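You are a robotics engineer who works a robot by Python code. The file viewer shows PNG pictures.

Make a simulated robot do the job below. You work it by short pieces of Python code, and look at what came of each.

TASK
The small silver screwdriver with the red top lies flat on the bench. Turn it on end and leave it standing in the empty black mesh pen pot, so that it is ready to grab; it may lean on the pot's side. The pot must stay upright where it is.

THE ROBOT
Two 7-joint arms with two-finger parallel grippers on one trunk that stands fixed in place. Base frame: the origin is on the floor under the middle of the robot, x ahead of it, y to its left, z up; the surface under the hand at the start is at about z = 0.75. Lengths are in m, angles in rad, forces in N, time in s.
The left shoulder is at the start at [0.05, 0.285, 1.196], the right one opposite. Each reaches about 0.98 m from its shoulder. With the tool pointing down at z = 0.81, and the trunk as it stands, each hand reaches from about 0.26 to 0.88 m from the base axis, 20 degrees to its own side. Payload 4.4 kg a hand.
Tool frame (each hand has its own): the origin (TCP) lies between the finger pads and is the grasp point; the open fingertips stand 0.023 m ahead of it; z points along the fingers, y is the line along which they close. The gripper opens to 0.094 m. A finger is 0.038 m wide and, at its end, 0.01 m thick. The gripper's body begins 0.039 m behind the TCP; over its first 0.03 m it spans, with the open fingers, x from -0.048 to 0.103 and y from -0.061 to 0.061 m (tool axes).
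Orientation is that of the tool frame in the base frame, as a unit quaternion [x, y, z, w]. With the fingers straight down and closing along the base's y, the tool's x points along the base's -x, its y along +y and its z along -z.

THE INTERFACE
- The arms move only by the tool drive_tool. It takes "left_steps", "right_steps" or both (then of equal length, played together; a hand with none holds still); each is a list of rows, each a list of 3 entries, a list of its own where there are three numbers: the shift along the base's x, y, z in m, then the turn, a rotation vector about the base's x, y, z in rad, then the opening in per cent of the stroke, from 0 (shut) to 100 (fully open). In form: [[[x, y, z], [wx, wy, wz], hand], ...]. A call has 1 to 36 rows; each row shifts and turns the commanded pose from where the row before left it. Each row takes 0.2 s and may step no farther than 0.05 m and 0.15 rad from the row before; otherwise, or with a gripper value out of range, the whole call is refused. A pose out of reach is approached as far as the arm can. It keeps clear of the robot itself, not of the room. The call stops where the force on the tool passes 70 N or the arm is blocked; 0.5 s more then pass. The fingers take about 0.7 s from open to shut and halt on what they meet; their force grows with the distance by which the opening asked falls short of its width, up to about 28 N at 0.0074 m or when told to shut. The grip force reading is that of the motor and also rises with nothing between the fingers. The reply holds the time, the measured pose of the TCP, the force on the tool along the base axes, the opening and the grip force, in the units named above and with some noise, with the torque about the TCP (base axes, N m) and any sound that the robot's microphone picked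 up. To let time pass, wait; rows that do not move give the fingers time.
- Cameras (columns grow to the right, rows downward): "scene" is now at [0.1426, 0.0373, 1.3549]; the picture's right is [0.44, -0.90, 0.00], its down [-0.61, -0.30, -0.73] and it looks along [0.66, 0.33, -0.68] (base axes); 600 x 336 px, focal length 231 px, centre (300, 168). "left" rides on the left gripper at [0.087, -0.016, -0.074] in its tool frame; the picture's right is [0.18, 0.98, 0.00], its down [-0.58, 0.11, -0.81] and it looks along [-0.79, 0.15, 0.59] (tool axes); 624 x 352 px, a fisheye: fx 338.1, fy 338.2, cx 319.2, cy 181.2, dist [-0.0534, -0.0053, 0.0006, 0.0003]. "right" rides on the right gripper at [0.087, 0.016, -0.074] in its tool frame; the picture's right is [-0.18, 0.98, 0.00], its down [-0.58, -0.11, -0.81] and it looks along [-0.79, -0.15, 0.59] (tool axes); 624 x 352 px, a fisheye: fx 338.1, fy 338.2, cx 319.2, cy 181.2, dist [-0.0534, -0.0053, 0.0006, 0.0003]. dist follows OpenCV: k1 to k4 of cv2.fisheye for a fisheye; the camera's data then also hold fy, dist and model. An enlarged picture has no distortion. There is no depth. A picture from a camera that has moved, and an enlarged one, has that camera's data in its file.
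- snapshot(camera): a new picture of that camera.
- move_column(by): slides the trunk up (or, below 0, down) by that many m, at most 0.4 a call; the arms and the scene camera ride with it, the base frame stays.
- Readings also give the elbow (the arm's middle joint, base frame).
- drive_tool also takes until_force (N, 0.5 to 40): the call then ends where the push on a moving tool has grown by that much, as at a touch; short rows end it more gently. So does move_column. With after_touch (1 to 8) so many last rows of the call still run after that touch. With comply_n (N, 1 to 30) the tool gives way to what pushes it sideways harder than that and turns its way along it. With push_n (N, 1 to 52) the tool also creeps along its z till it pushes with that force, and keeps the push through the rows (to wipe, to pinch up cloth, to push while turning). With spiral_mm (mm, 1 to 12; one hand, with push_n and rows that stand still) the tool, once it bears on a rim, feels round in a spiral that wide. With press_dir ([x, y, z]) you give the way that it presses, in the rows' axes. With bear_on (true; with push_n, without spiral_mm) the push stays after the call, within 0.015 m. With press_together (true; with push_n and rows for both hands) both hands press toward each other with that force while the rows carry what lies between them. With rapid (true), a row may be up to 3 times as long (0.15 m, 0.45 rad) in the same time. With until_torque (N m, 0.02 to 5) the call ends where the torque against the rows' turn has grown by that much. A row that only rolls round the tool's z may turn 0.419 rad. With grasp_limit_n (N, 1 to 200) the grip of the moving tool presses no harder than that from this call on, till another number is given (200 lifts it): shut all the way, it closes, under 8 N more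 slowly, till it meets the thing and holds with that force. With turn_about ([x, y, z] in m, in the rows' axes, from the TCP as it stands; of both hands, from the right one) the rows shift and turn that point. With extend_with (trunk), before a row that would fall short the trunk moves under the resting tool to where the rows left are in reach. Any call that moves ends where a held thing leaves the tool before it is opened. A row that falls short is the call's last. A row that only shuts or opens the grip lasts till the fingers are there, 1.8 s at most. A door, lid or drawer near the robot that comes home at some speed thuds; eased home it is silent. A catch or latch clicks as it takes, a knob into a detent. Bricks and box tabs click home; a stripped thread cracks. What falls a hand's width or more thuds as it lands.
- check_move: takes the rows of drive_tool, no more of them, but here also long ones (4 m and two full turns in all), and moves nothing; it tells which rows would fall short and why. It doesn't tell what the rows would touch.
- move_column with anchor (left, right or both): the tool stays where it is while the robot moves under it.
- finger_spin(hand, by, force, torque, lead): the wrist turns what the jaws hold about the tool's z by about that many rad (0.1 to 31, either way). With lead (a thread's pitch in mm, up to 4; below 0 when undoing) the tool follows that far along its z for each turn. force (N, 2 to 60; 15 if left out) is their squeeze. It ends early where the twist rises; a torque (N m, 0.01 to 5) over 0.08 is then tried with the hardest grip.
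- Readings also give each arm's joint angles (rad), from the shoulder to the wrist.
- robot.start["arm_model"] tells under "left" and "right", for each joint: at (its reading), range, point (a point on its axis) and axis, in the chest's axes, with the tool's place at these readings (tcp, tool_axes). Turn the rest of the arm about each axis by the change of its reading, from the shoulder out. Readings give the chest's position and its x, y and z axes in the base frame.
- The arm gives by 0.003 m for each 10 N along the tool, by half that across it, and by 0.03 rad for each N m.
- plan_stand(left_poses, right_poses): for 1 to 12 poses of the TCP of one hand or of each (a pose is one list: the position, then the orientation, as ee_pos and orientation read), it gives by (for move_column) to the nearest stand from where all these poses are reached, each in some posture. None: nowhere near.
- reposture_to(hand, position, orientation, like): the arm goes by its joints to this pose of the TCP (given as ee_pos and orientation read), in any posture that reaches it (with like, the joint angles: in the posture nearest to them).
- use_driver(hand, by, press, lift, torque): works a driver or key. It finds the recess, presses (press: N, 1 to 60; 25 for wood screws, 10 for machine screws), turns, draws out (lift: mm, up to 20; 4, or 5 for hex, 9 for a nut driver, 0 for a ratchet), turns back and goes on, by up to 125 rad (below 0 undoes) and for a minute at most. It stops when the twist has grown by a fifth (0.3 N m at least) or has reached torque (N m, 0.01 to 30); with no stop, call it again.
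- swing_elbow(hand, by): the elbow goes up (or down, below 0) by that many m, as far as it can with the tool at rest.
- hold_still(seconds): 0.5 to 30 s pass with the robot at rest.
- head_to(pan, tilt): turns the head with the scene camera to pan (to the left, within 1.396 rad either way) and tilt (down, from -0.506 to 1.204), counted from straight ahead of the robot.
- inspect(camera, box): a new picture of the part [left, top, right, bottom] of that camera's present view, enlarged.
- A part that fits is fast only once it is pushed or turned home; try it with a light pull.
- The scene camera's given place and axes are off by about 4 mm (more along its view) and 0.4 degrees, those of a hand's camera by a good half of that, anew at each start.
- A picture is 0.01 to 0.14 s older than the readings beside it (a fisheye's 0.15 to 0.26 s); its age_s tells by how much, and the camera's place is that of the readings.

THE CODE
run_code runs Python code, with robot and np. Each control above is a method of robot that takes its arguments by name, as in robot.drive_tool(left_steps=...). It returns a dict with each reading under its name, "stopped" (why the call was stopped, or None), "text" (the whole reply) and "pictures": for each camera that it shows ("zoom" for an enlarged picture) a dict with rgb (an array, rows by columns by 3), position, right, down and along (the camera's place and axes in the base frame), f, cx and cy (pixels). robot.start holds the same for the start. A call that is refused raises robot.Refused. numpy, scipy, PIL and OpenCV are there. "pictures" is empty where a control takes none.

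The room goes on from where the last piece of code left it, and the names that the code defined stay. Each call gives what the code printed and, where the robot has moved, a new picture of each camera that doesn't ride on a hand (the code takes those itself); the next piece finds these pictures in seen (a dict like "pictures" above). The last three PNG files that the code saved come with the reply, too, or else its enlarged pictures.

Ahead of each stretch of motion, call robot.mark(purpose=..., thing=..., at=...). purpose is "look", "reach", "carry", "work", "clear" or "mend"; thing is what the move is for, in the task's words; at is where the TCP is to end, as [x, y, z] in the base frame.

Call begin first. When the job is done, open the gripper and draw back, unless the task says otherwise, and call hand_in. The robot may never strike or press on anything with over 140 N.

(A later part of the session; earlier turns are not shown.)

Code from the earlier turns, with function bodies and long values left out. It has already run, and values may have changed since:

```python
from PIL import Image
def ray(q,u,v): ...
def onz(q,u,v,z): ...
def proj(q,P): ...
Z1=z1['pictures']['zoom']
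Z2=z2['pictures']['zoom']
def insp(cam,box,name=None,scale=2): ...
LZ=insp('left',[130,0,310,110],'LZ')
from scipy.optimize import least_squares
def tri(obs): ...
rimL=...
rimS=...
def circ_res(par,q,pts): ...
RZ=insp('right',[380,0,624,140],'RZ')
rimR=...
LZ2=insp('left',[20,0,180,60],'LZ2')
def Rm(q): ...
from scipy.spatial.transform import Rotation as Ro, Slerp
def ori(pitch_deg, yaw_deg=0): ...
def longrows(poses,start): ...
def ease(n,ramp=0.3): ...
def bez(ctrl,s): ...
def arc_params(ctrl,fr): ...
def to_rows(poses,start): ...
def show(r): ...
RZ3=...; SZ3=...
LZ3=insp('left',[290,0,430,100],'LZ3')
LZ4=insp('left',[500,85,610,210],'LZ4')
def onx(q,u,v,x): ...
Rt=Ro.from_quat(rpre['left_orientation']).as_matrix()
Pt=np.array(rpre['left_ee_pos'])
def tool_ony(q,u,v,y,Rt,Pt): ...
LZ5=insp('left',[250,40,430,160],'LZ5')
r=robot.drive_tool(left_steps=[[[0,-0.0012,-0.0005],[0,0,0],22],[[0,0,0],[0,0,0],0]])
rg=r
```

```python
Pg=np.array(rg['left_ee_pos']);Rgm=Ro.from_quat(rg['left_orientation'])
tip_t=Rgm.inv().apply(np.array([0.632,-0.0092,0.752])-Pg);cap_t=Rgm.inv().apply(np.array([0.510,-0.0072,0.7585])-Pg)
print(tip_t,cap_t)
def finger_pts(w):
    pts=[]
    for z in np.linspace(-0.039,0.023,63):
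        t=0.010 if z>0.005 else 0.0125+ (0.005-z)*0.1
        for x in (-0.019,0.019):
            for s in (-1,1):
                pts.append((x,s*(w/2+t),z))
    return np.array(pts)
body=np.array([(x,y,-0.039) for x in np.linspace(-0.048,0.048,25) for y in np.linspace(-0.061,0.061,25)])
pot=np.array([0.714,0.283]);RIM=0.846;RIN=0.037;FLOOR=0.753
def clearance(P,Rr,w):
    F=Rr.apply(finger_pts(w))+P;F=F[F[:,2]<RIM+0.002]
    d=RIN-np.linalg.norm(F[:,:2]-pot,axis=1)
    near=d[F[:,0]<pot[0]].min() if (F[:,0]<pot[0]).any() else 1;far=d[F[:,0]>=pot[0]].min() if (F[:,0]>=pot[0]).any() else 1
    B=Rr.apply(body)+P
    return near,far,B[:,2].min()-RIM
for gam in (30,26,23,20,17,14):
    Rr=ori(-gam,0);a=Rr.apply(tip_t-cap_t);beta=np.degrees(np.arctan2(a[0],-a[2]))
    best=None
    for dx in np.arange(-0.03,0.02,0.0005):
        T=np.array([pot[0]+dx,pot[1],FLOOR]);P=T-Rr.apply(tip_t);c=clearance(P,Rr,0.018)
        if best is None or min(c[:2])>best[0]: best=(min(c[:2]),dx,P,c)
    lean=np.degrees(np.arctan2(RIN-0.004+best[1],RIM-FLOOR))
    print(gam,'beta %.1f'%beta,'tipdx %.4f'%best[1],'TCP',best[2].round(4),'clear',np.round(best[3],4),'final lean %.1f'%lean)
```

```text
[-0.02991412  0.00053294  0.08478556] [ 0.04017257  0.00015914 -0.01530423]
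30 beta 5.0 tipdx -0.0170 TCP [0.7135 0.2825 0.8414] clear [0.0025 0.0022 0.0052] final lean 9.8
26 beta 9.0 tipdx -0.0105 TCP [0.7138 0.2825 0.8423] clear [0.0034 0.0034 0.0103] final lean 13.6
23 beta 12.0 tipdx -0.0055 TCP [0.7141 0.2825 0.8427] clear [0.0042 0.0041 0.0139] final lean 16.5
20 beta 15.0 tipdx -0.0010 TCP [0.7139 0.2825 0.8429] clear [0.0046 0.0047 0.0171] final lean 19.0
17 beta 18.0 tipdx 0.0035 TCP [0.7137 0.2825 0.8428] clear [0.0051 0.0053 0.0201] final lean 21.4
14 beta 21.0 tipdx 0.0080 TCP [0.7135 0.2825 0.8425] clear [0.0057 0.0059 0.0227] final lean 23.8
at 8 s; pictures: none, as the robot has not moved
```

```python
Rp=ori(-20,0)
hover=np.array([0.714,0.2825,0.955])
ctrl=[Pg,(0.545,-0.008,0.90),(0.64,0.16,1.02),hover]
fr=ease(18,0.33);ss=arc_params(ctrl,fr)
sl=Slerp([0,1],Ro.concatenate([Rgm,Rp]))
def sm(x): x=np.clip(x,0,1);return 0.5*x+0.5*x*x*(3-2*x)
poses=[(bez(ctrl,s),sl(sm((f-0.04)/0.94)),0) for s,f in zip(ss,fr)]
for P,Rr,g in poses:
    T=P+Rr.apply(tip_t);C=P+Rr.apply([0.103,0,-0.06])
    print(P.round(3),'tip',T.round(3),'d pot',np.linalg.norm(T[:2]-pot).round(3),'cam',C.round(3))
rows=to_rows(poses,(Pg,Rgm))
c=robot.check_move(left_steps=rows);print(c['text'])
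ok=all((P+Rr.apply(tip_t))[2]>RIM+0.015 or np.linalg.norm((P+Rr.apply(tip_t))[:2]-pot)>0.08 for P,Rr,g in poses)
if 'every row is in reach' in c['text'] and ok:
    robot.mark(purpose='carry',thing='small silver screwdriver with the red top',at=[0.714,0.2825,0.843])
    r=robot.drive_tool(left_steps=rows);show(r);rh=r
    LH=robot.snapshot(camera='left')['pictures']['left']
    Image.fromarray(LH['rgb']).resize((1248,704),Image.LANCZOS).save('L.png')
    SH=insp('scene',[265,95,355,190],'SH')
    RH=insp('right',[540,0,624,140],'RH')
```

```text
[ 0.547 -0.008  0.788] tip [ 0.632 -0.009  0.759] d pot 0.303 cam [ 0.436 -0.006  0.744]
[ 0.547 -0.007  0.8  ] tip [ 0.632 -0.008  0.771] d pot 0.302 cam [ 0.436 -0.004  0.756]
[ 0.549 -0.003  0.817] tip [ 0.633 -0.004  0.785] d pot 0.298 cam [ 0.437 -0.001  0.776]
[0.553 0.004 0.837] tip [0.635 0.003 0.801] d pot 0.291 cam [0.439 0.006 0.802]
[0.559 0.015 0.86 ] tip [0.639 0.015 0.819] d pot 0.279 cam [0.443 0.018 0.833]
[0.569 0.032 0.884] tip [0.644 0.032 0.836] d pot 0.261 cam [0.451 0.034 0.868]
[0.581 0.054 0.907] tip [0.65  0.053 0.85 ] d pot 0.239 cam [0.461 0.055 0.905]
[0.594 0.077 0.927] tip [0.656 0.077 0.862] d pot 0.214 cam [0.475 0.079 0.939]
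[0.608 0.102 0.944] tip [0.662 0.102 0.871] d pot 0.188 cam [0.492 0.103 0.971]
[0.623 0.129 0.957] tip [0.667 0.129 0.878] d pot 0.161 cam [0.512 0.13  0.999]
[0.64  0.156 0.966] tip [0.673 0.157 0.883] d pot 0.133 cam [0.534 0.157 1.022]
[0.656 0.185 0.972] tip [0.68  0.185 0.885] d pot 0.104 cam [0.558 0.185 1.039]
[0.672 0.212 0.973] tip [0.687 0.212 0.885] d pot 0.076 cam [0.581 0.212 1.05 ]
[0.685 0.235 0.971] tip [0.694 0.235 0.882] d pot 0.052 cam [0.6   0.235 1.054]
[0.696 0.253 0.967] tip [0.7   0.253 0.877] d pot 0.033 cam [0.615 0.253 1.055]
[0.705 0.267 0.962] tip [0.705 0.267 0.872] d pot 0.018 cam [0.627 0.267 1.052]
[0.71  0.277 0.958] tip [0.71  0.277 0.868] d pot 0.007 cam [0.634 0.277 1.05 ]
[0.714 0.282 0.955] tip [0.713 0.283 0.865] d pot 0.001 cam [0.638 0.282 1.047]
rows 18 max step 0.0334 max turn 0.128
every row is in reach
{'stopped': None, 'clock': 11.9, 'left_ee_pos': [0.7135, 0.2837, 0.9536], 'left_orientation': [-0.002, 0.985, 0.0, -0.173], 'left_force': [0.4, -0.7, -0.2], 'left_torque': [0.04, -0.02, -0.04], 'left_grip_width': 0.0068, 'left_finger_force': 28.0, 'left_joint angles': [1.323, 0.508, -1.318, 1.077, 1.504, -1.878, 0.572], 'left_elbow': [0.4143, 0.4731, 1.1078], 'chest position': [0.0002, -0.0008, 1.1942]}
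at 12 s; pictures: scene, L.png, SH.png, RH.png
```

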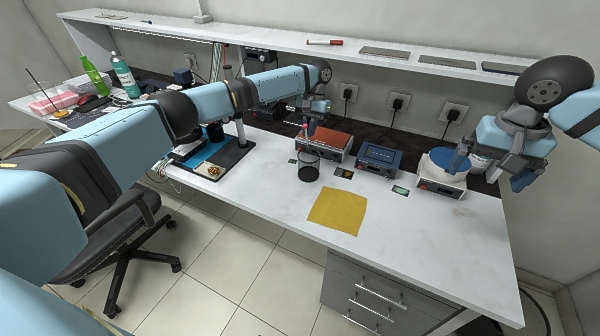

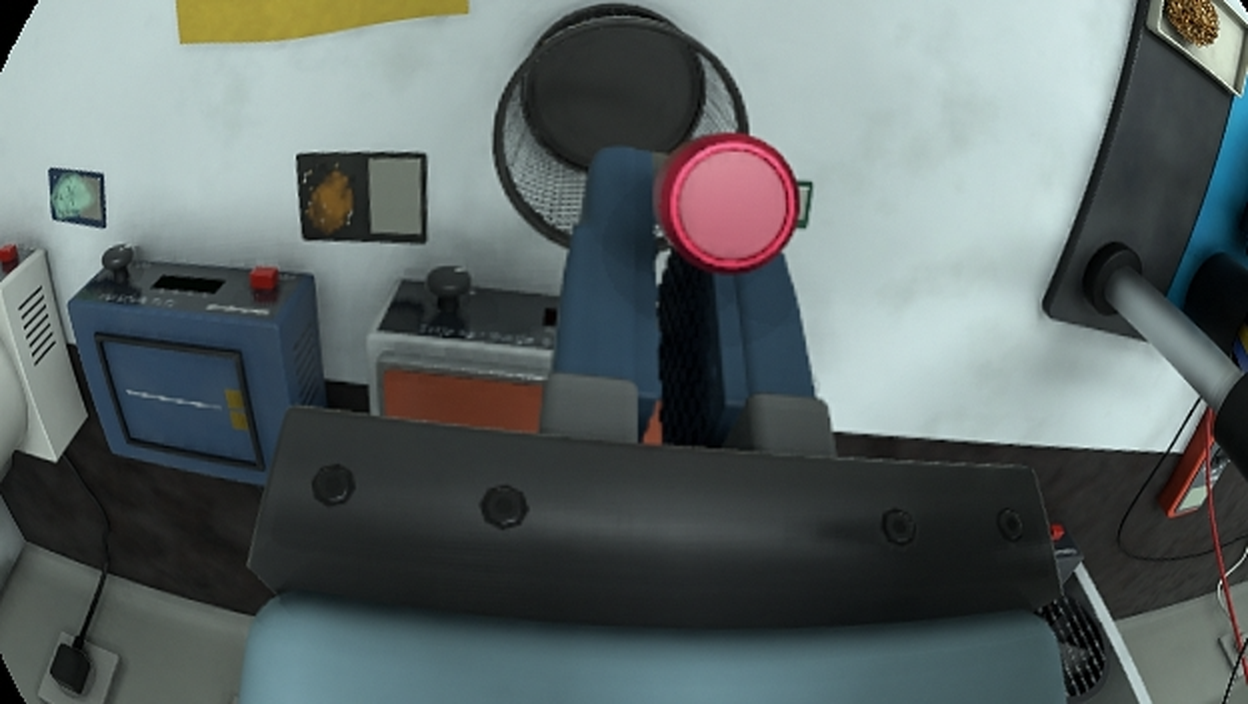

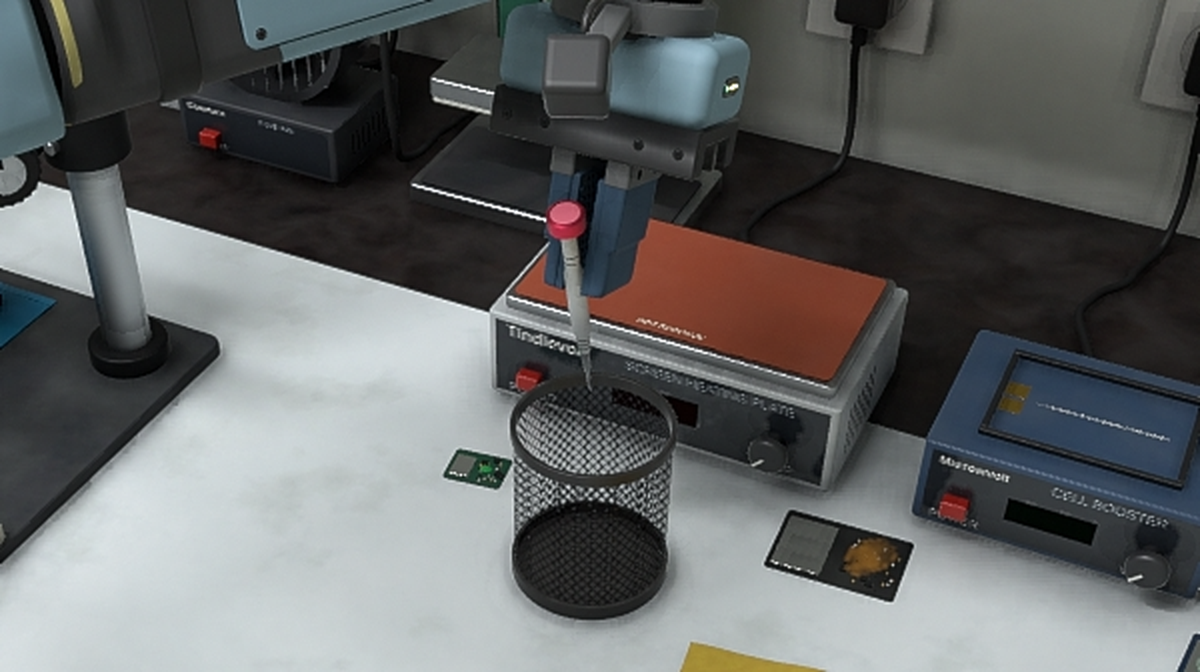

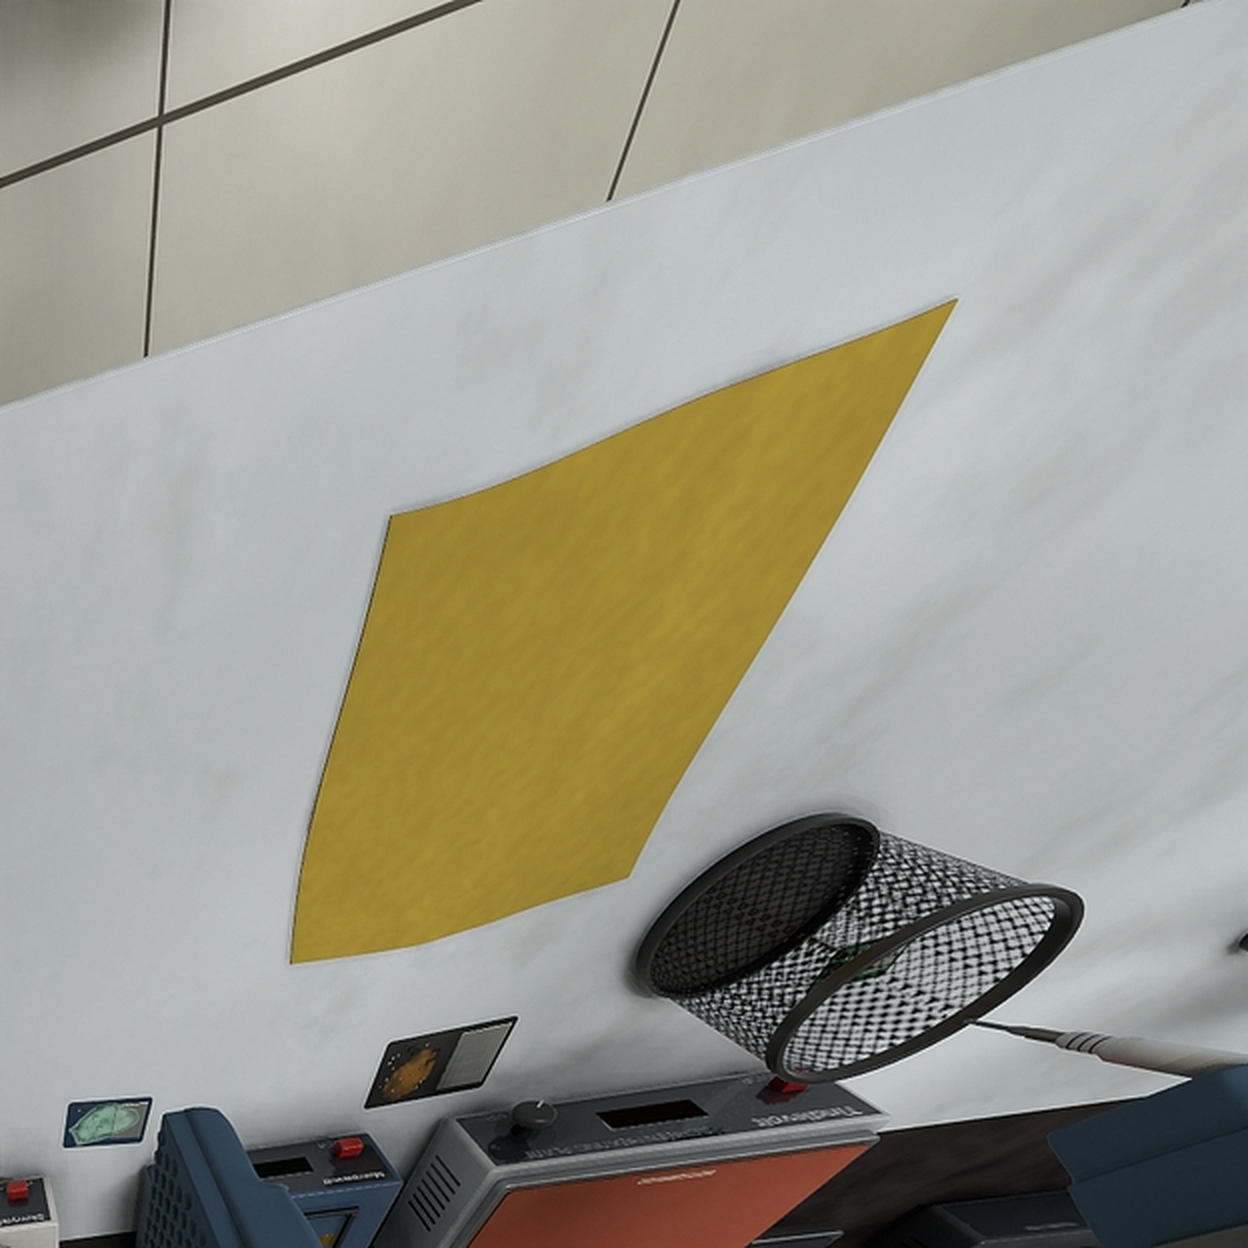

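```python
LP=insp('left',[235,0,415,140],'LP')
print({k:v for k,v in LP.items() if k!='rgb'})
SP=insp('scene',[285,118,335,186],'SP')
print({k:v for k,v in SP.items() if k!='rgb'})
```

```text
{'position': array([0.6577, 0.2663, 1.0528]), 'right': array([-0.1778,  0.9819,  0.0656]), 'down': array([0.8216, 0.1114, 0.5589]), 'along': array([ 0.5415,  0.1533, -0.8266]), 'f': 1001.2, 'cx': 290.1, 'cy': 688.4, 'age_s': 0.239}
{'position': array([0.1426, 0.0373, 1.3532]), 'right': array([ 0.4442, -0.8959,  0.    ]), 'down': array([-0.6094, -0.3021, -0.733 ]), 'along': array([ 0.6568,  0.3256, -0.6802]), 'f': 1140.2, 'cx': 250.6, 'cy': 247.1, 'age_s': 0.026}
at 12 s; pictures: LP.png, SP.png
```

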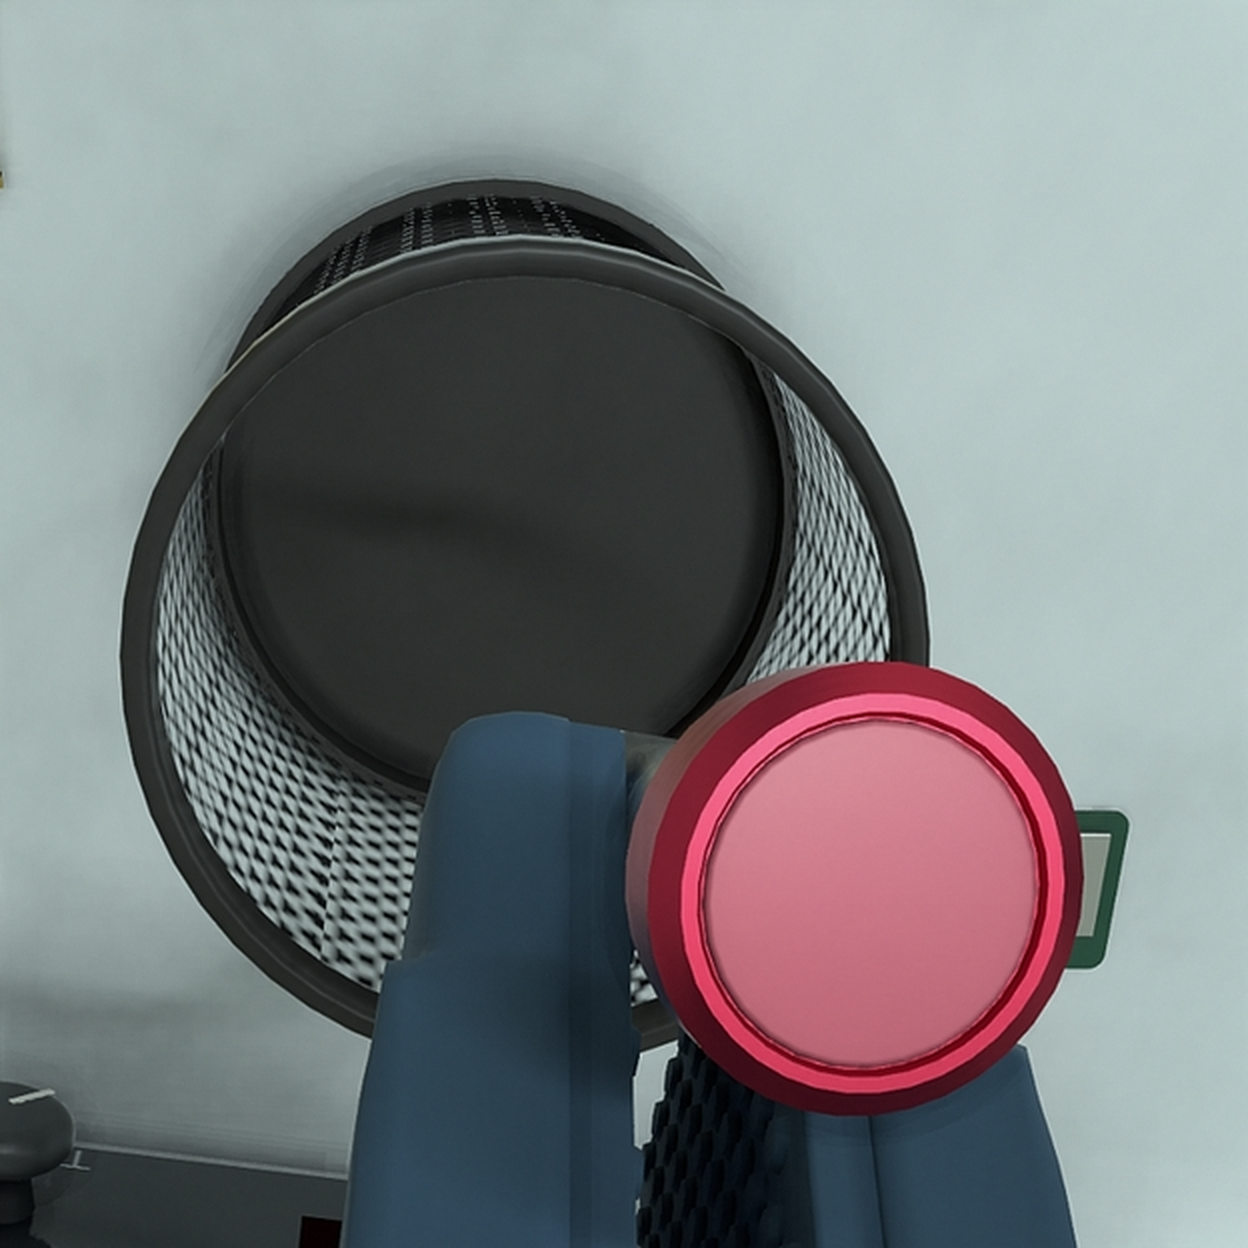

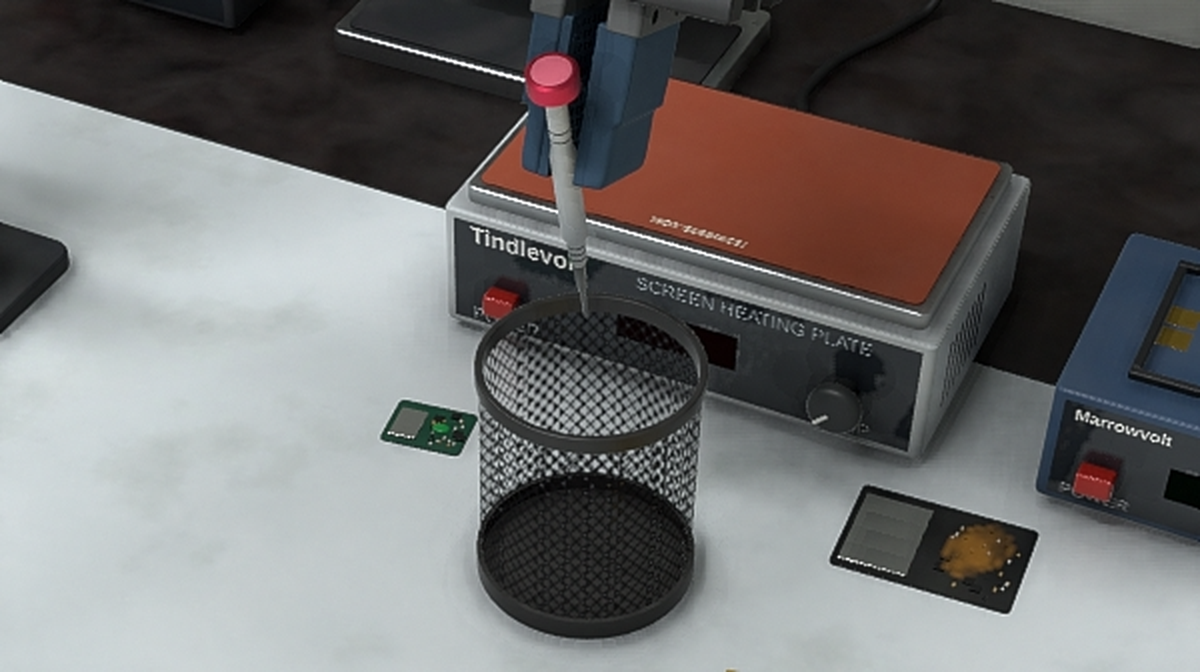

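```python
def corr(q,e):
    q=dict(q);M=np.array([q['right'],q['down'],q['along']]).T
    q['position']=np.array(q['position'])+M@e[:3];M2=M@Ro.from_rotvec(e[3:]).as_matrix()
    q['right'],q['down'],q['along']=M2.T;return q
views=dict(LZ=(LZ,0),LZ2=(LZ2,0),LZ3=(LZ3,0),LZ4=(LZ4,0),LZ5=(LZ5,0),LH=(LH,0),LP=(LP,0),RZ=(RZ,1),RZ3=(RZ3,1),RH=(RH,1),Z1=(Z1,2),Z2=(Z2,2),SZ3=(SZ3,2),SP=(SP,2))
pts=dict(c1=[('LZ',286,401),('RZ',636,868),('Z2',743,572),('LZ2',1135,757),('LH',468,13),('RH',629,877)],
 c2=[('RZ',303,951),('LZ2',637,705),('LZ3',838,737),('LH',180,43),('SZ3',576,32),('RH',291,963)],
 c3=[('RZ',401,510),('Z1',341,364)],
 tip=[('RZ',201,841),('Z1',631,177),('LZ2',191,388),('LZ3',274,515)],
 sh=[('LZ',176,712),('Z2',945,465),('LH',369,158),('SP',909,575)],
 led=[('LZ',1053,839),('Z2',420,297),('SP',441,426)])
init=dict(c1=(.687,.214,.751),c2=(.699,.057,.751),c3=(.54,.048,.751),tip=(.633,-.008,.752),sh=(.76,.17,.752),led=(.755,.367,.752))
P5=np.array([0.5469,-0.0065,0.7809]);R5=Ro.from_quat([0.01,0.899,-0.003,0.438])
known=[('LZ5',245,466,P5+R5.apply([0.0185,-0.0179,0.0225])),('LZ5',925,571,P5+R5.apply([0.0185,0.0179,0.0225])),
       ('RZ3',338,661,Pt+Rt@np.array([-0.0185,0.0179,0.0225]))]
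outLP=np.array([(121,660),(140,530),(200,405),(300,305),(410,254),(530,236),(640,252),(740,302),(830,385),(897,495),(929,640),(150,810),(215,920),(300,997),(370,1033)])
inLP=np.array([(157,640),(178,510),(230,420),(320,335),(420,290),(530,276),(640,294),(730,338),(810,410),(868,510),(890,640)])
names=list(pts)
def res(x,verbose=False):
    E=x[:18].reshape(3,6);V={k:corr(q,E[i]) for k,(q,i) in views.items()};out=[]
    out+=list(E[0]/([.0024]*3+[.0042]*3))+list(E[1]/([.0024]*3+[.0042]*3))+list(E[2]/([.004,.004,.007]+[.007]*3))
    def pr(v,u,w,P,s):
        o,d=ray(V[v],u/2,w/2);e=(P-o)-d*((P-o)@d);return list(e/s)
    for i,n in enumerate(names):
        P=x[18+3*i:21+3*i]
        for v,u,w in pts[n]: out+=pr(v,u,w,P,0.0009)
        out.append((P[2]-0.7515)/0.0012)
    for v,u,w,P in known: out+=pr(v,u,w,P,0.0008)
    c=x[-4:]
    for v,a in (('LP',outLP/2),('LZ',rimL),('Z2',rimS),('RZ',rimR)):
        out+=list(np.array(circ_res(c,V[v],a))/(0.0008 if v=='LP' else 0.003))
    return np.array(out)
x0=np.r_[np.zeros(18),np.ravel([init[n] for n in names]),[0.714,0.283,0.843,0.041]]
f=least_squares(res,x0,x_scale=0.003);print('rms',np.sqrt(np.mean(f.fun**2)));E=f.x[:18].reshape(3,6);print(E.round(4));print(f.x[18:-4].reshape(-1,3).round(4));print('rim',f.x[-4:].round(4))
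V={k:corr(q,E[i]) for k,(q,i) in views.items()}
for z in (0.843,0.846):
    g=least_squares(lambda p:circ_res([p[0],p[1],z,p[2]],V['LP'],inLP/2),[.714,.283,.037]);print('inner',z,g.x.round(4))
    g=least_squares(lambda p:circ_res([p[0],p[1],z,p[2]],LP,outLP/2),[.714,.283,.037]);print('outer uncorr',z,g.x.round(4))
Ph=np.array(rh['left_ee_pos']);Rh=Ro.from_quat(rh['left_orientation'])
print('tip predicted',(Ph+Rh.apply(tip_t)).round(4),'seen',tri([(V['RH'],966/2,1019/2),(V['SP'],586/2,316/2)]))
print('cap predicted',(Ph+Rh.apply(cap_t)).round(4),'seen',tri([(V['LP'],872/2,891/2),(V['SP'],552/2,69/2)]))
```

```text
rms 0.5051050174272977
[[-0.0028  0.0004 -0.0006  0.0015 -0.0022  0.0038]
 [-0.0008 -0.001  -0.0025  0.0024 -0.0006 -0.0003]
 [ 0.0025 -0.0009  0.0016  0.003  -0.0003 -0.0032]]
[[ 0.6837  0.2122  0.7507]
 [ 0.6958  0.0558  0.7506]
 [ 0.5392  0.0455  0.751 ]
 [ 0.6308 -0.0099  0.751 ]
 [ 0.7573  0.1701  0.7514]
 [ 0.7549  0.3655  0.7512]]
rim [0.713  0.282  0.8435 0.0415]
inner 0.843 [0.7124 0.2817 0.0378]
outer uncorr 0.843 [0.7128 0.2849 0.0413]
inner 0.846 [0.7116 0.2814 0.0373]
outer uncorr 0.846 [0.712  0.2846 0.0407]
tip predicted [0.7127 0.2843 0.8637] seen (array([0.71244621, 0.28494016, 0.86519309]), [0.0004, 0.0004])
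cap predicted [0.6809 0.2837 0.9817] seen (array([0.68169549, 0.28450244, 0.9815316 ]), [0.0008, 0.0008])
at 12 s; pictures: none, as the robot has not moved
```

```python
pot=np.array([0.7128,0.282])
robot.mark(purpose='carry',thing='small silver screwdriver with the red top',at=[0.7128,0.282,0.843])
mid=np.array([0.7128,0.282,0.853]);d=mid-Ph
fr=ease(8,0.35);dz=np.diff(np.r_[0,fr])
rows=[[[float(d[0]/4 if i<4 else 0),float(d[1]/4 if i<4 else 0),float(d[2]*dz[i])],[0,0,0],0] for i in range(8)]
c=robot.check_move(left_steps=rows+[[[0,0,-0.014],[0,0,0],0]]);print(c['text'])
if 'every row is in reach' in c['text']:
    r=robot.drive_tool(left_steps=rows);show(r)
    e=np.array(r['left_ee_pos'])-mid
    if r['stopped'] is None and np.linalg.norm(e[:2])<0.003 and np.linalg.norm(r['left_force'])<2.5:
        rows=[[[float(-e[0]/2),float(-e[1]/2),-0.0025],[0,0,0],0]]*2+[[[0,0,-0.001],[0,0,0],0]]*10
        r=robot.drive_tool(left_steps=rows,until_force=2.0);print(r['text'])
    rd=r
    LD=robot.snapshot(camera='left')['pictures']['left']
    Image.fromarray(LD['rgb']).resize((1248,704),Image.LANCZOS).save('L.png')
    SD=insp('scene',[285,128,335,186],'SD')
    RD=insp('right',[560,10,624,110],'RD')
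```

```text
every row is in reach
{'stopped': None, 'clock': 13.8, 'left_ee_pos': [0.7127, 0.2825, 0.8522], 'left_orientation': [-0.002, 0.985, 0.0, -0.173], 'left_force': [0.9, 0.2, 0.1], 'left_torque': [0.01, -0.01, -0.01], 'left_grip_width': 0.0068, 'left_finger_force': 28.2, 'left_joint angles': [1.213, 0.461, -1.351, 0.976, 1.442, -1.744, 0.506], 'left_elbow': [0.4126, 0.4522, 1.0658], 'chest position': [-0.0004, 0.0002, 1.195]}
clock: 16.5
left_ee_pos: [0.713, 0.2797, 0.8404]
left_orientation: [-0.002, 0.985, 0.001, -0.173]
left_force: [0.6, 0.9, 0.4]
left_torque: [0.01, -0.02, 0.01]
left_grip_width: 0.0068
left_finger_force: 28.2
left_joint angles: [1.21, 0.452, -1.375, 0.955, 1.45, -1.719, 0.496]
left_elbow: [0.4155, 0.4504, 1.0637]
right_ee_pos: [0.5907, -0.1432, 1.0548]
right_orientation: [0.0, 1.0, 0.0, 0.0]
right_force: [0.8, 0.5, -0.3]
right_torque: [0.02, 0.03, 0.0]
right_grip_width: 0.0939
right_finger_force: 0.1
right_joint angles: [1.372, 0.553, -1.26, 1.738, -1.707, 1.799, -1.998]
right_elbow: [0.4098, -0.4902, 1.1303]
left joints allow a turn about the tool's z of: [3.491, -2.443]
trunk travel left (down, up): [-0.275, 0.288]
chest position: [0.0005, -0.0006, 1.1964]
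chest axes: [[1.0, 0.0, 0.0], [0.0, 1.0, 0.0], [0.0, 0.0, 1.0]]
head pan, tilt: [0.461, 0.749]
stopped in row 11 (left hand): the force on the tool changed by as much as was asked; the commanded pose now lies on the row's line, as far along as the tool got
at 17 s; pictures: scene, L.png, SD.png, RD.png
```

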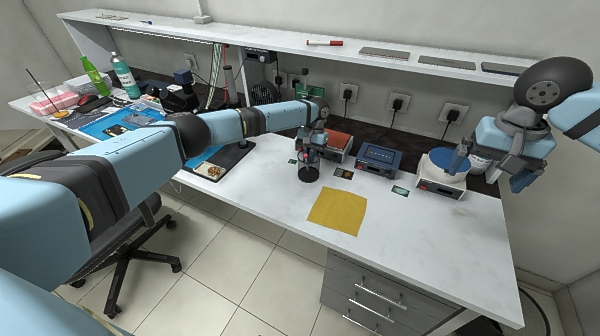

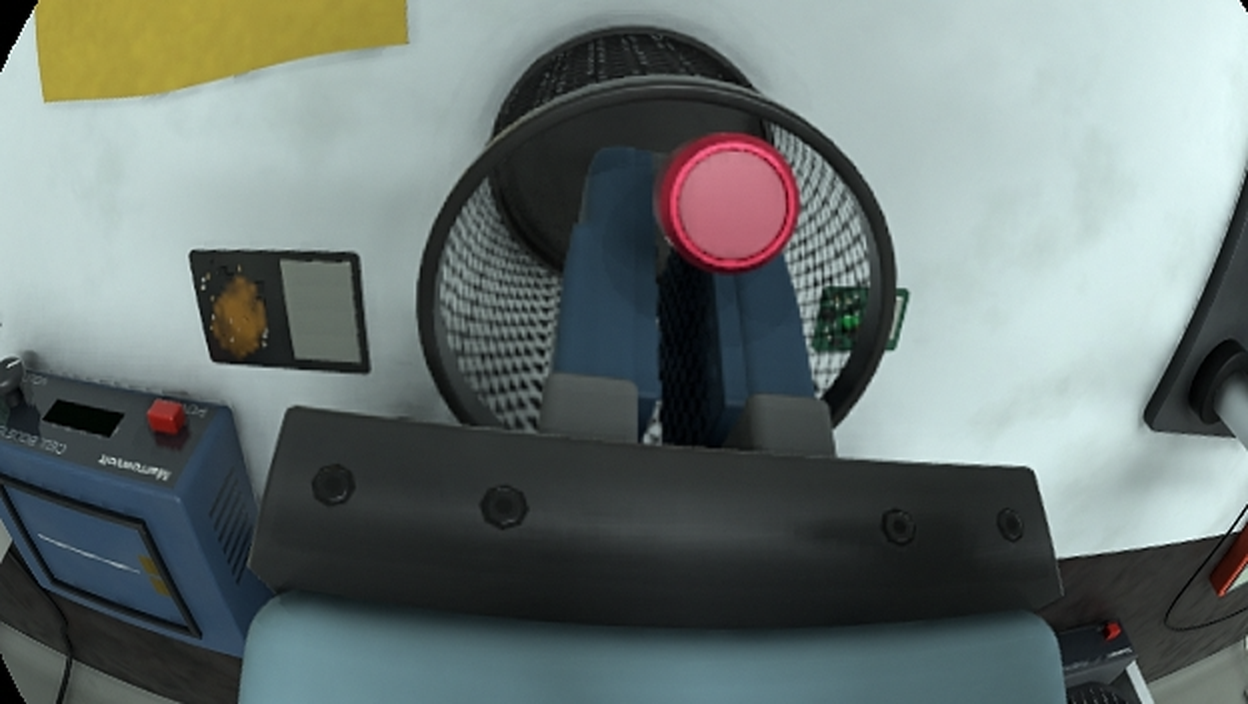

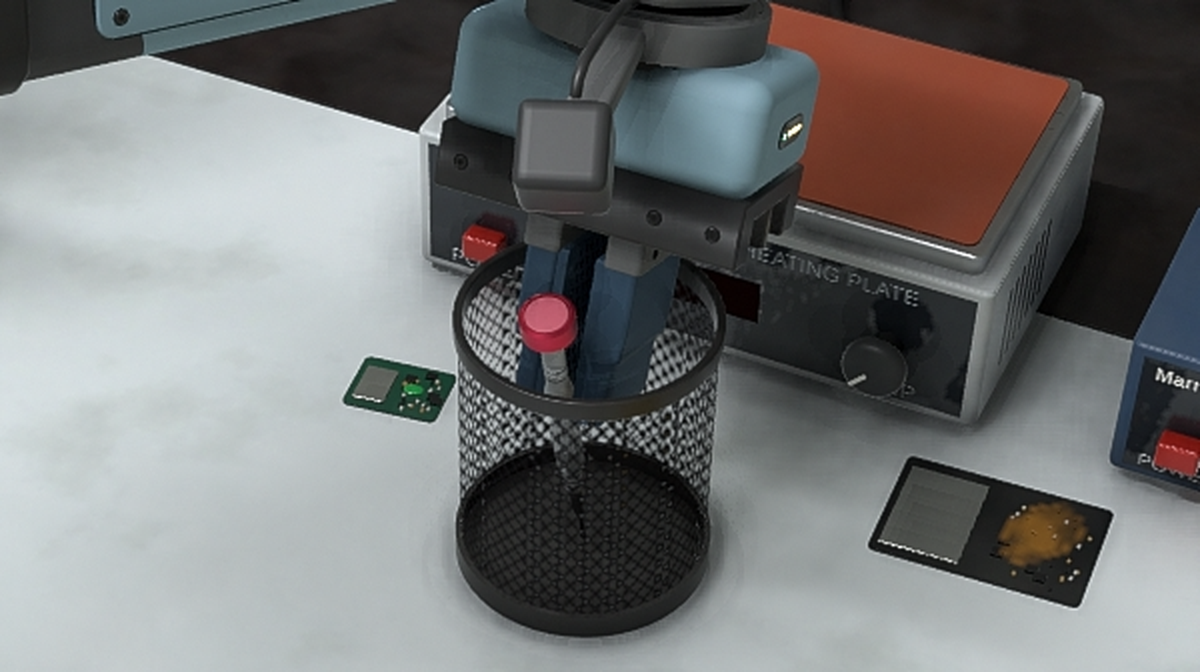

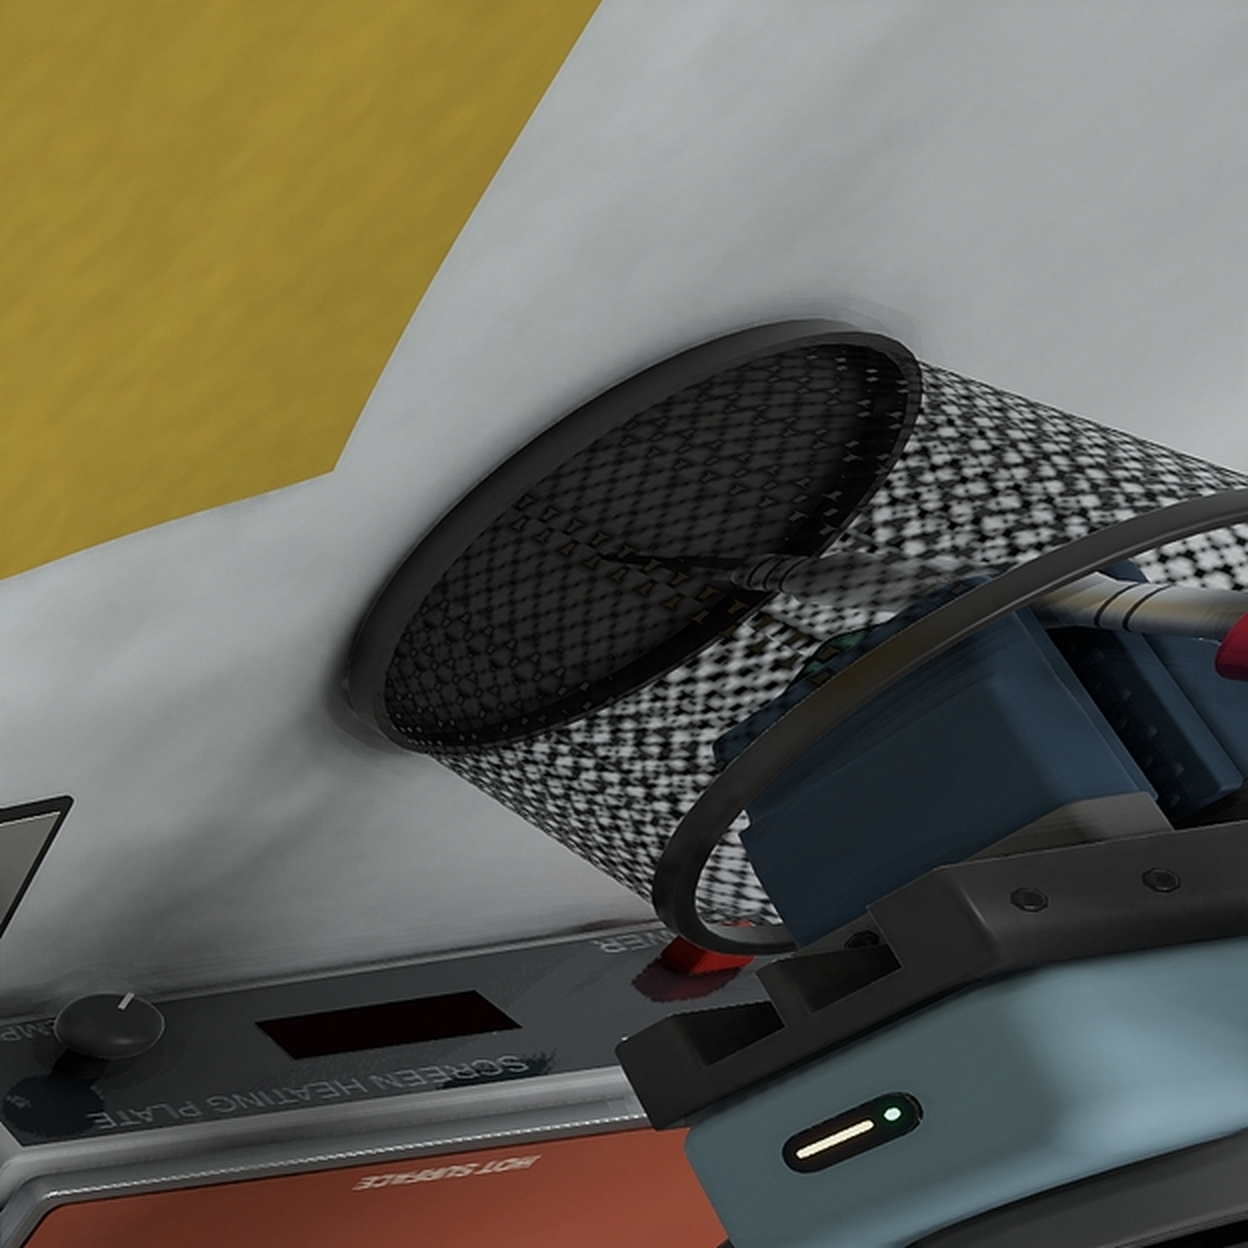

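```python
robot.mark(purpose='clear',thing='small silver screwdriver with the red top',at=[0.713,0.281,0.841])
r=robot.drive_tool(left_steps=[[[0,0.0008,0.0003],[0,0,0],12],[[0,0,0],[0,0,0],17]]);show(r);ro=r
LD=robot.snapshot(camera='left')['pictures']['left']
Image.fromarray(LD['rgb']).resize((1248,704),Image.LANCZOS).save('L.png')
SD=insp('scene',[285,128,335,186],'SD')
RD=insp('right',[560,10,624,110],'RD')
```

```text
{'stopped': None, 'clock': 17.7, 'left_ee_pos': [0.713, 0.2798, 0.8404], 'left_orientation': [-0.002, 0.985, 0.001, -0.173], 'left_force': [0.1, -0.7, 0.1], 'left_torque': [0.01, -0.02, -0.02], 'left_grip_width': 0.016, 'left_finger_force': 0.0, 'left_joint angles': [1.21, 0.452, -1.375, 0.955, 1.45, -1.719, 0.496], 'left_elbow': [0.4155, 0.4504, 1.0637], 'chest position': [0.0005, -0.0006, 1.1964]}
at 18 s; pictures: scene, L.png, SD.png, RD.png
```

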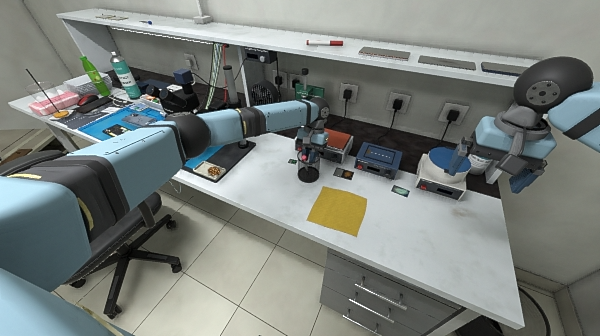

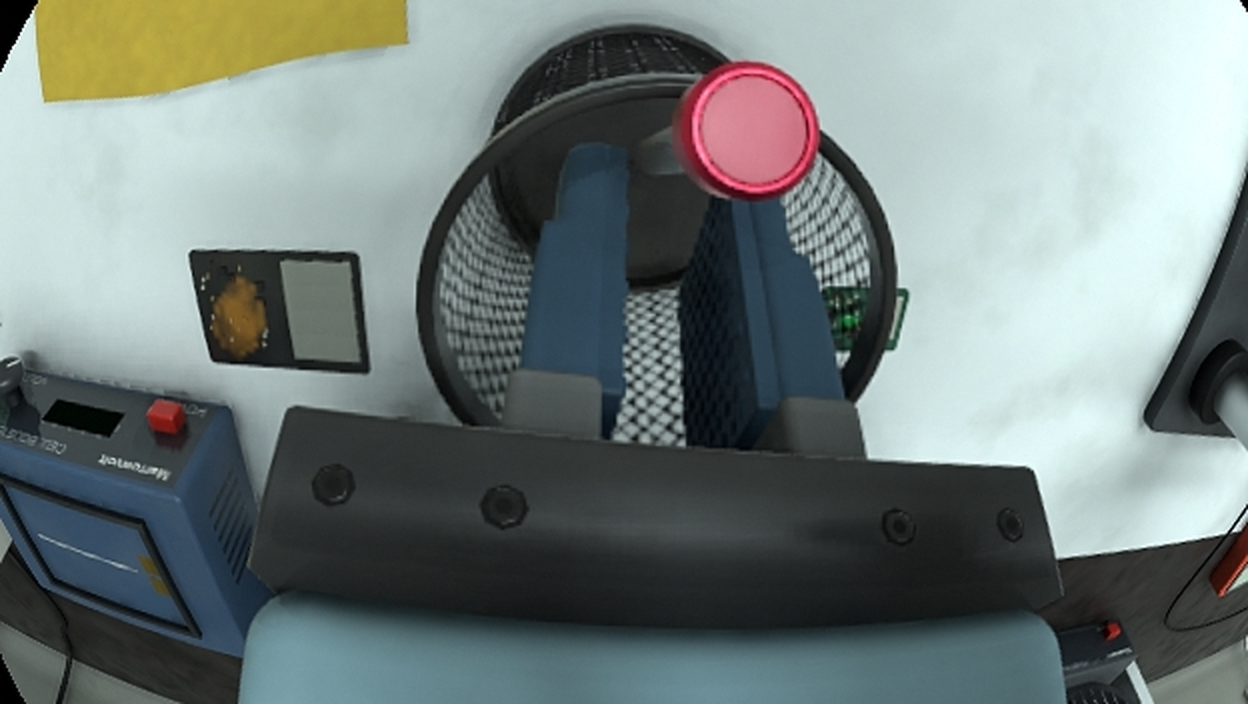

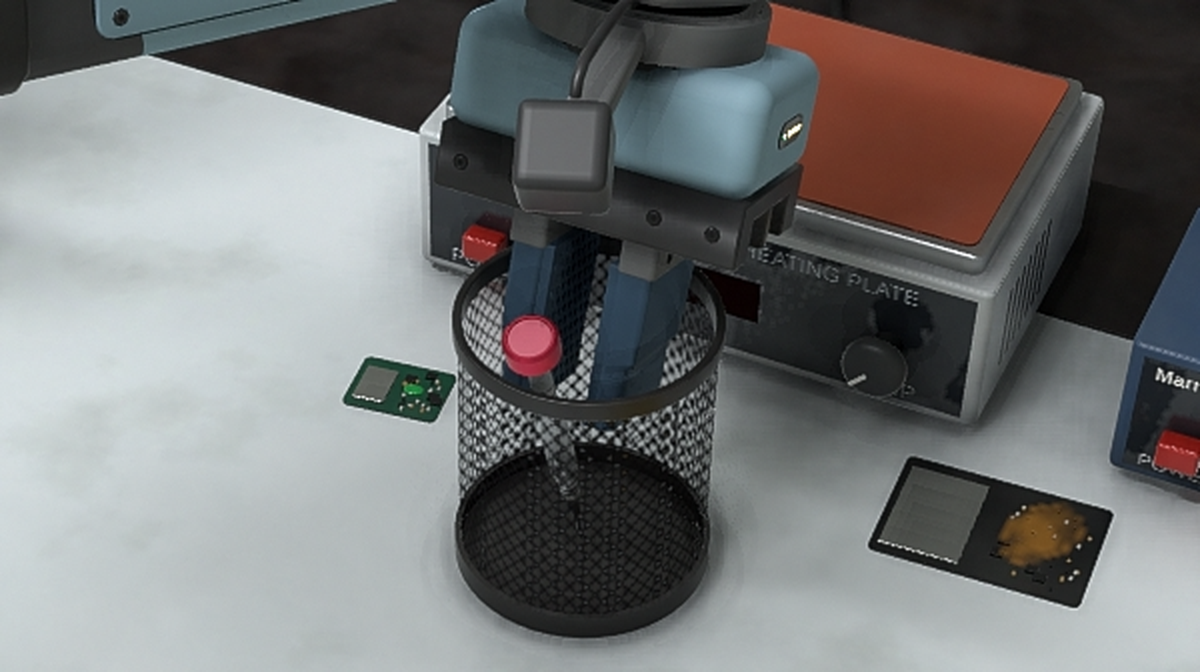

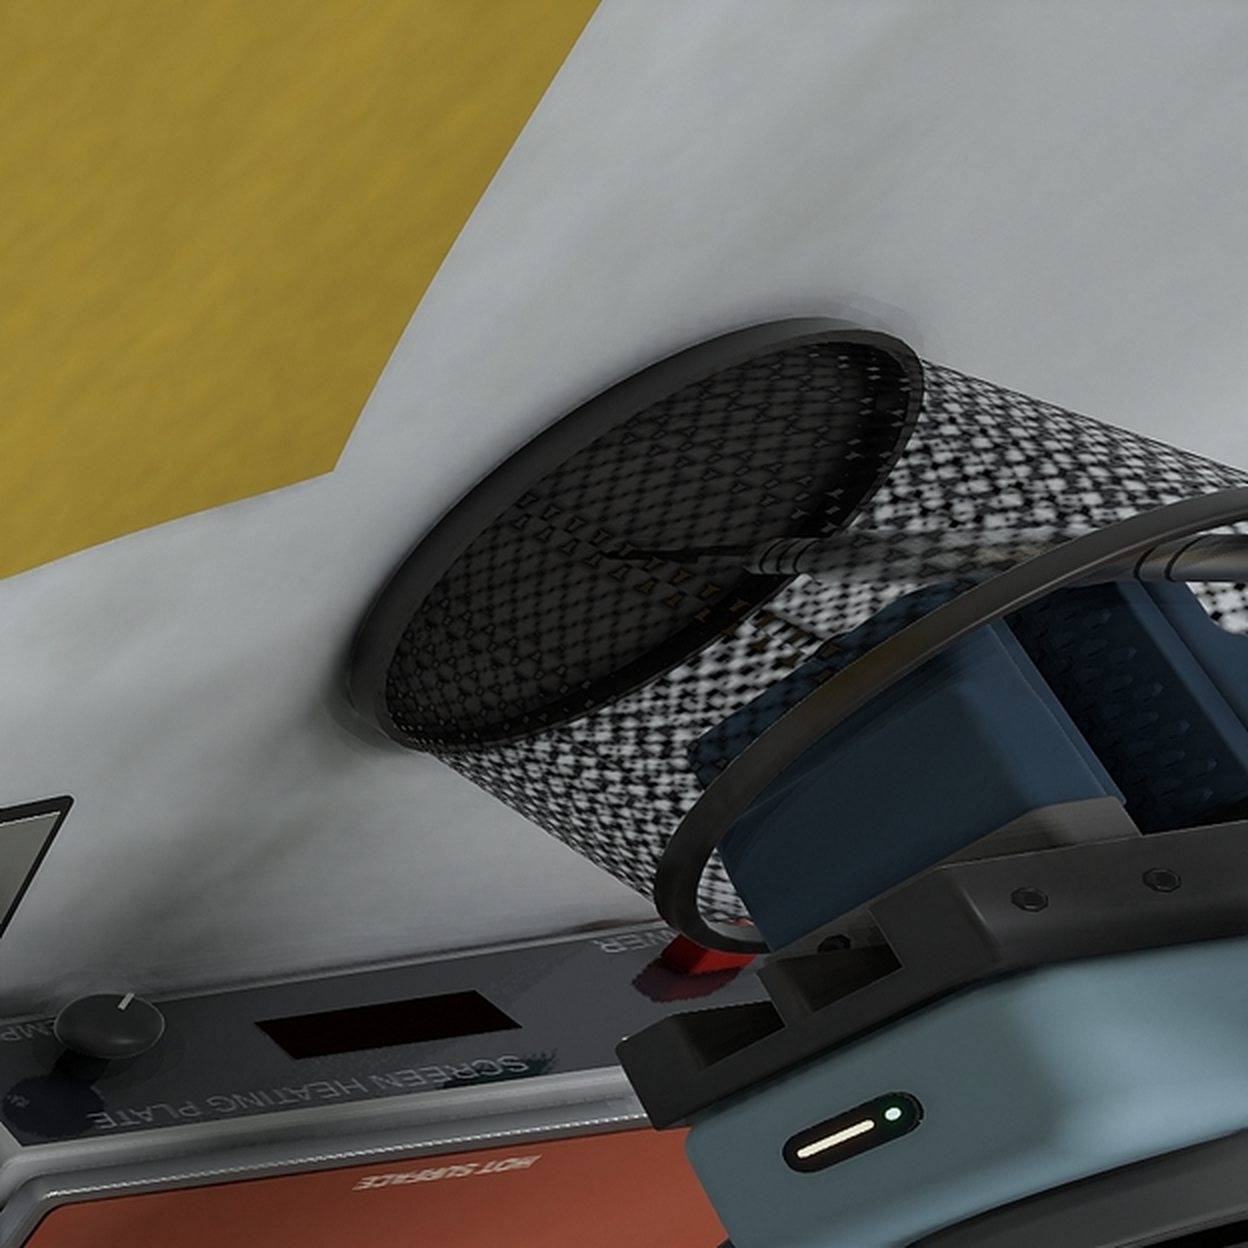

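```python
P0=np.array(ro['left_ee_pos']);Q0=Ro.from_quat(ro['left_orientation'])
way=[((0.0005,0.0005,0.005),-20,17),((0.002,0.001,0.015),-20,17),((0.004,0.001,0.030),-20,17),((0.006,0.001,0.050),-20,17),((0.007,0.001,0.074),-20,17),
     ((0.004,0.001,0.100),-18,35),((-0.004,0.001,0.125),-15,60),((-0.016,0.001,0.146),-11,85),((-0.029,0.001,0.161),-7,100),((-0.039,0.001,0.169),-4,100),((-0.044,0.001,0.172),-3,100)]
poses=[(P0+np.array(d),Q0 if a==-20 else ori(a),g) for d,a,g in way]
rows=to_rows(poses,(P0,Q0))
c=robot.check_move(left_steps=rows);print(c['text'])
if 'every row is in reach' in c['text']:
    robot.mark(purpose='clear',thing='small silver screwdriver with the red top',at=[float(v) for v in poses[-1][0].round(3)])
    r=robot.drive_tool(left_steps=rows);show(r)
    SE=insp('scene',[285,128,335,186],'SE')
    RE=insp('right',[540,0,624,140],'RE')
    LE=insp('left',[235,0,415,100],'LE')
```

```text
rows 11 max step 0.0262 max turn 0.07
every row is in reach
{'stopped': None, 'clock': 20.2, 'left_ee_pos': [0.6678, 0.2836, 1.0134], 'left_orientation': [-0.001, 1.0, 0.0, -0.026], 'left_force': [-0.5, 0.0, 0.5], 'left_torque': [-0.01, 0.0, -0.02], 'left_grip_width': 0.0938, 'left_finger_force': 0.1, 'left_joint angles': [1.332, 0.7, -1.26, 1.499, 1.412, -1.749, 0.766], 'left_elbow': [0.376, 0.5407, 1.1251], 'chest position': [-0.0001, -0.0005, 1.1965]}
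at 20 s; pictures: scene, SE.png, RE.png, LE.png
```

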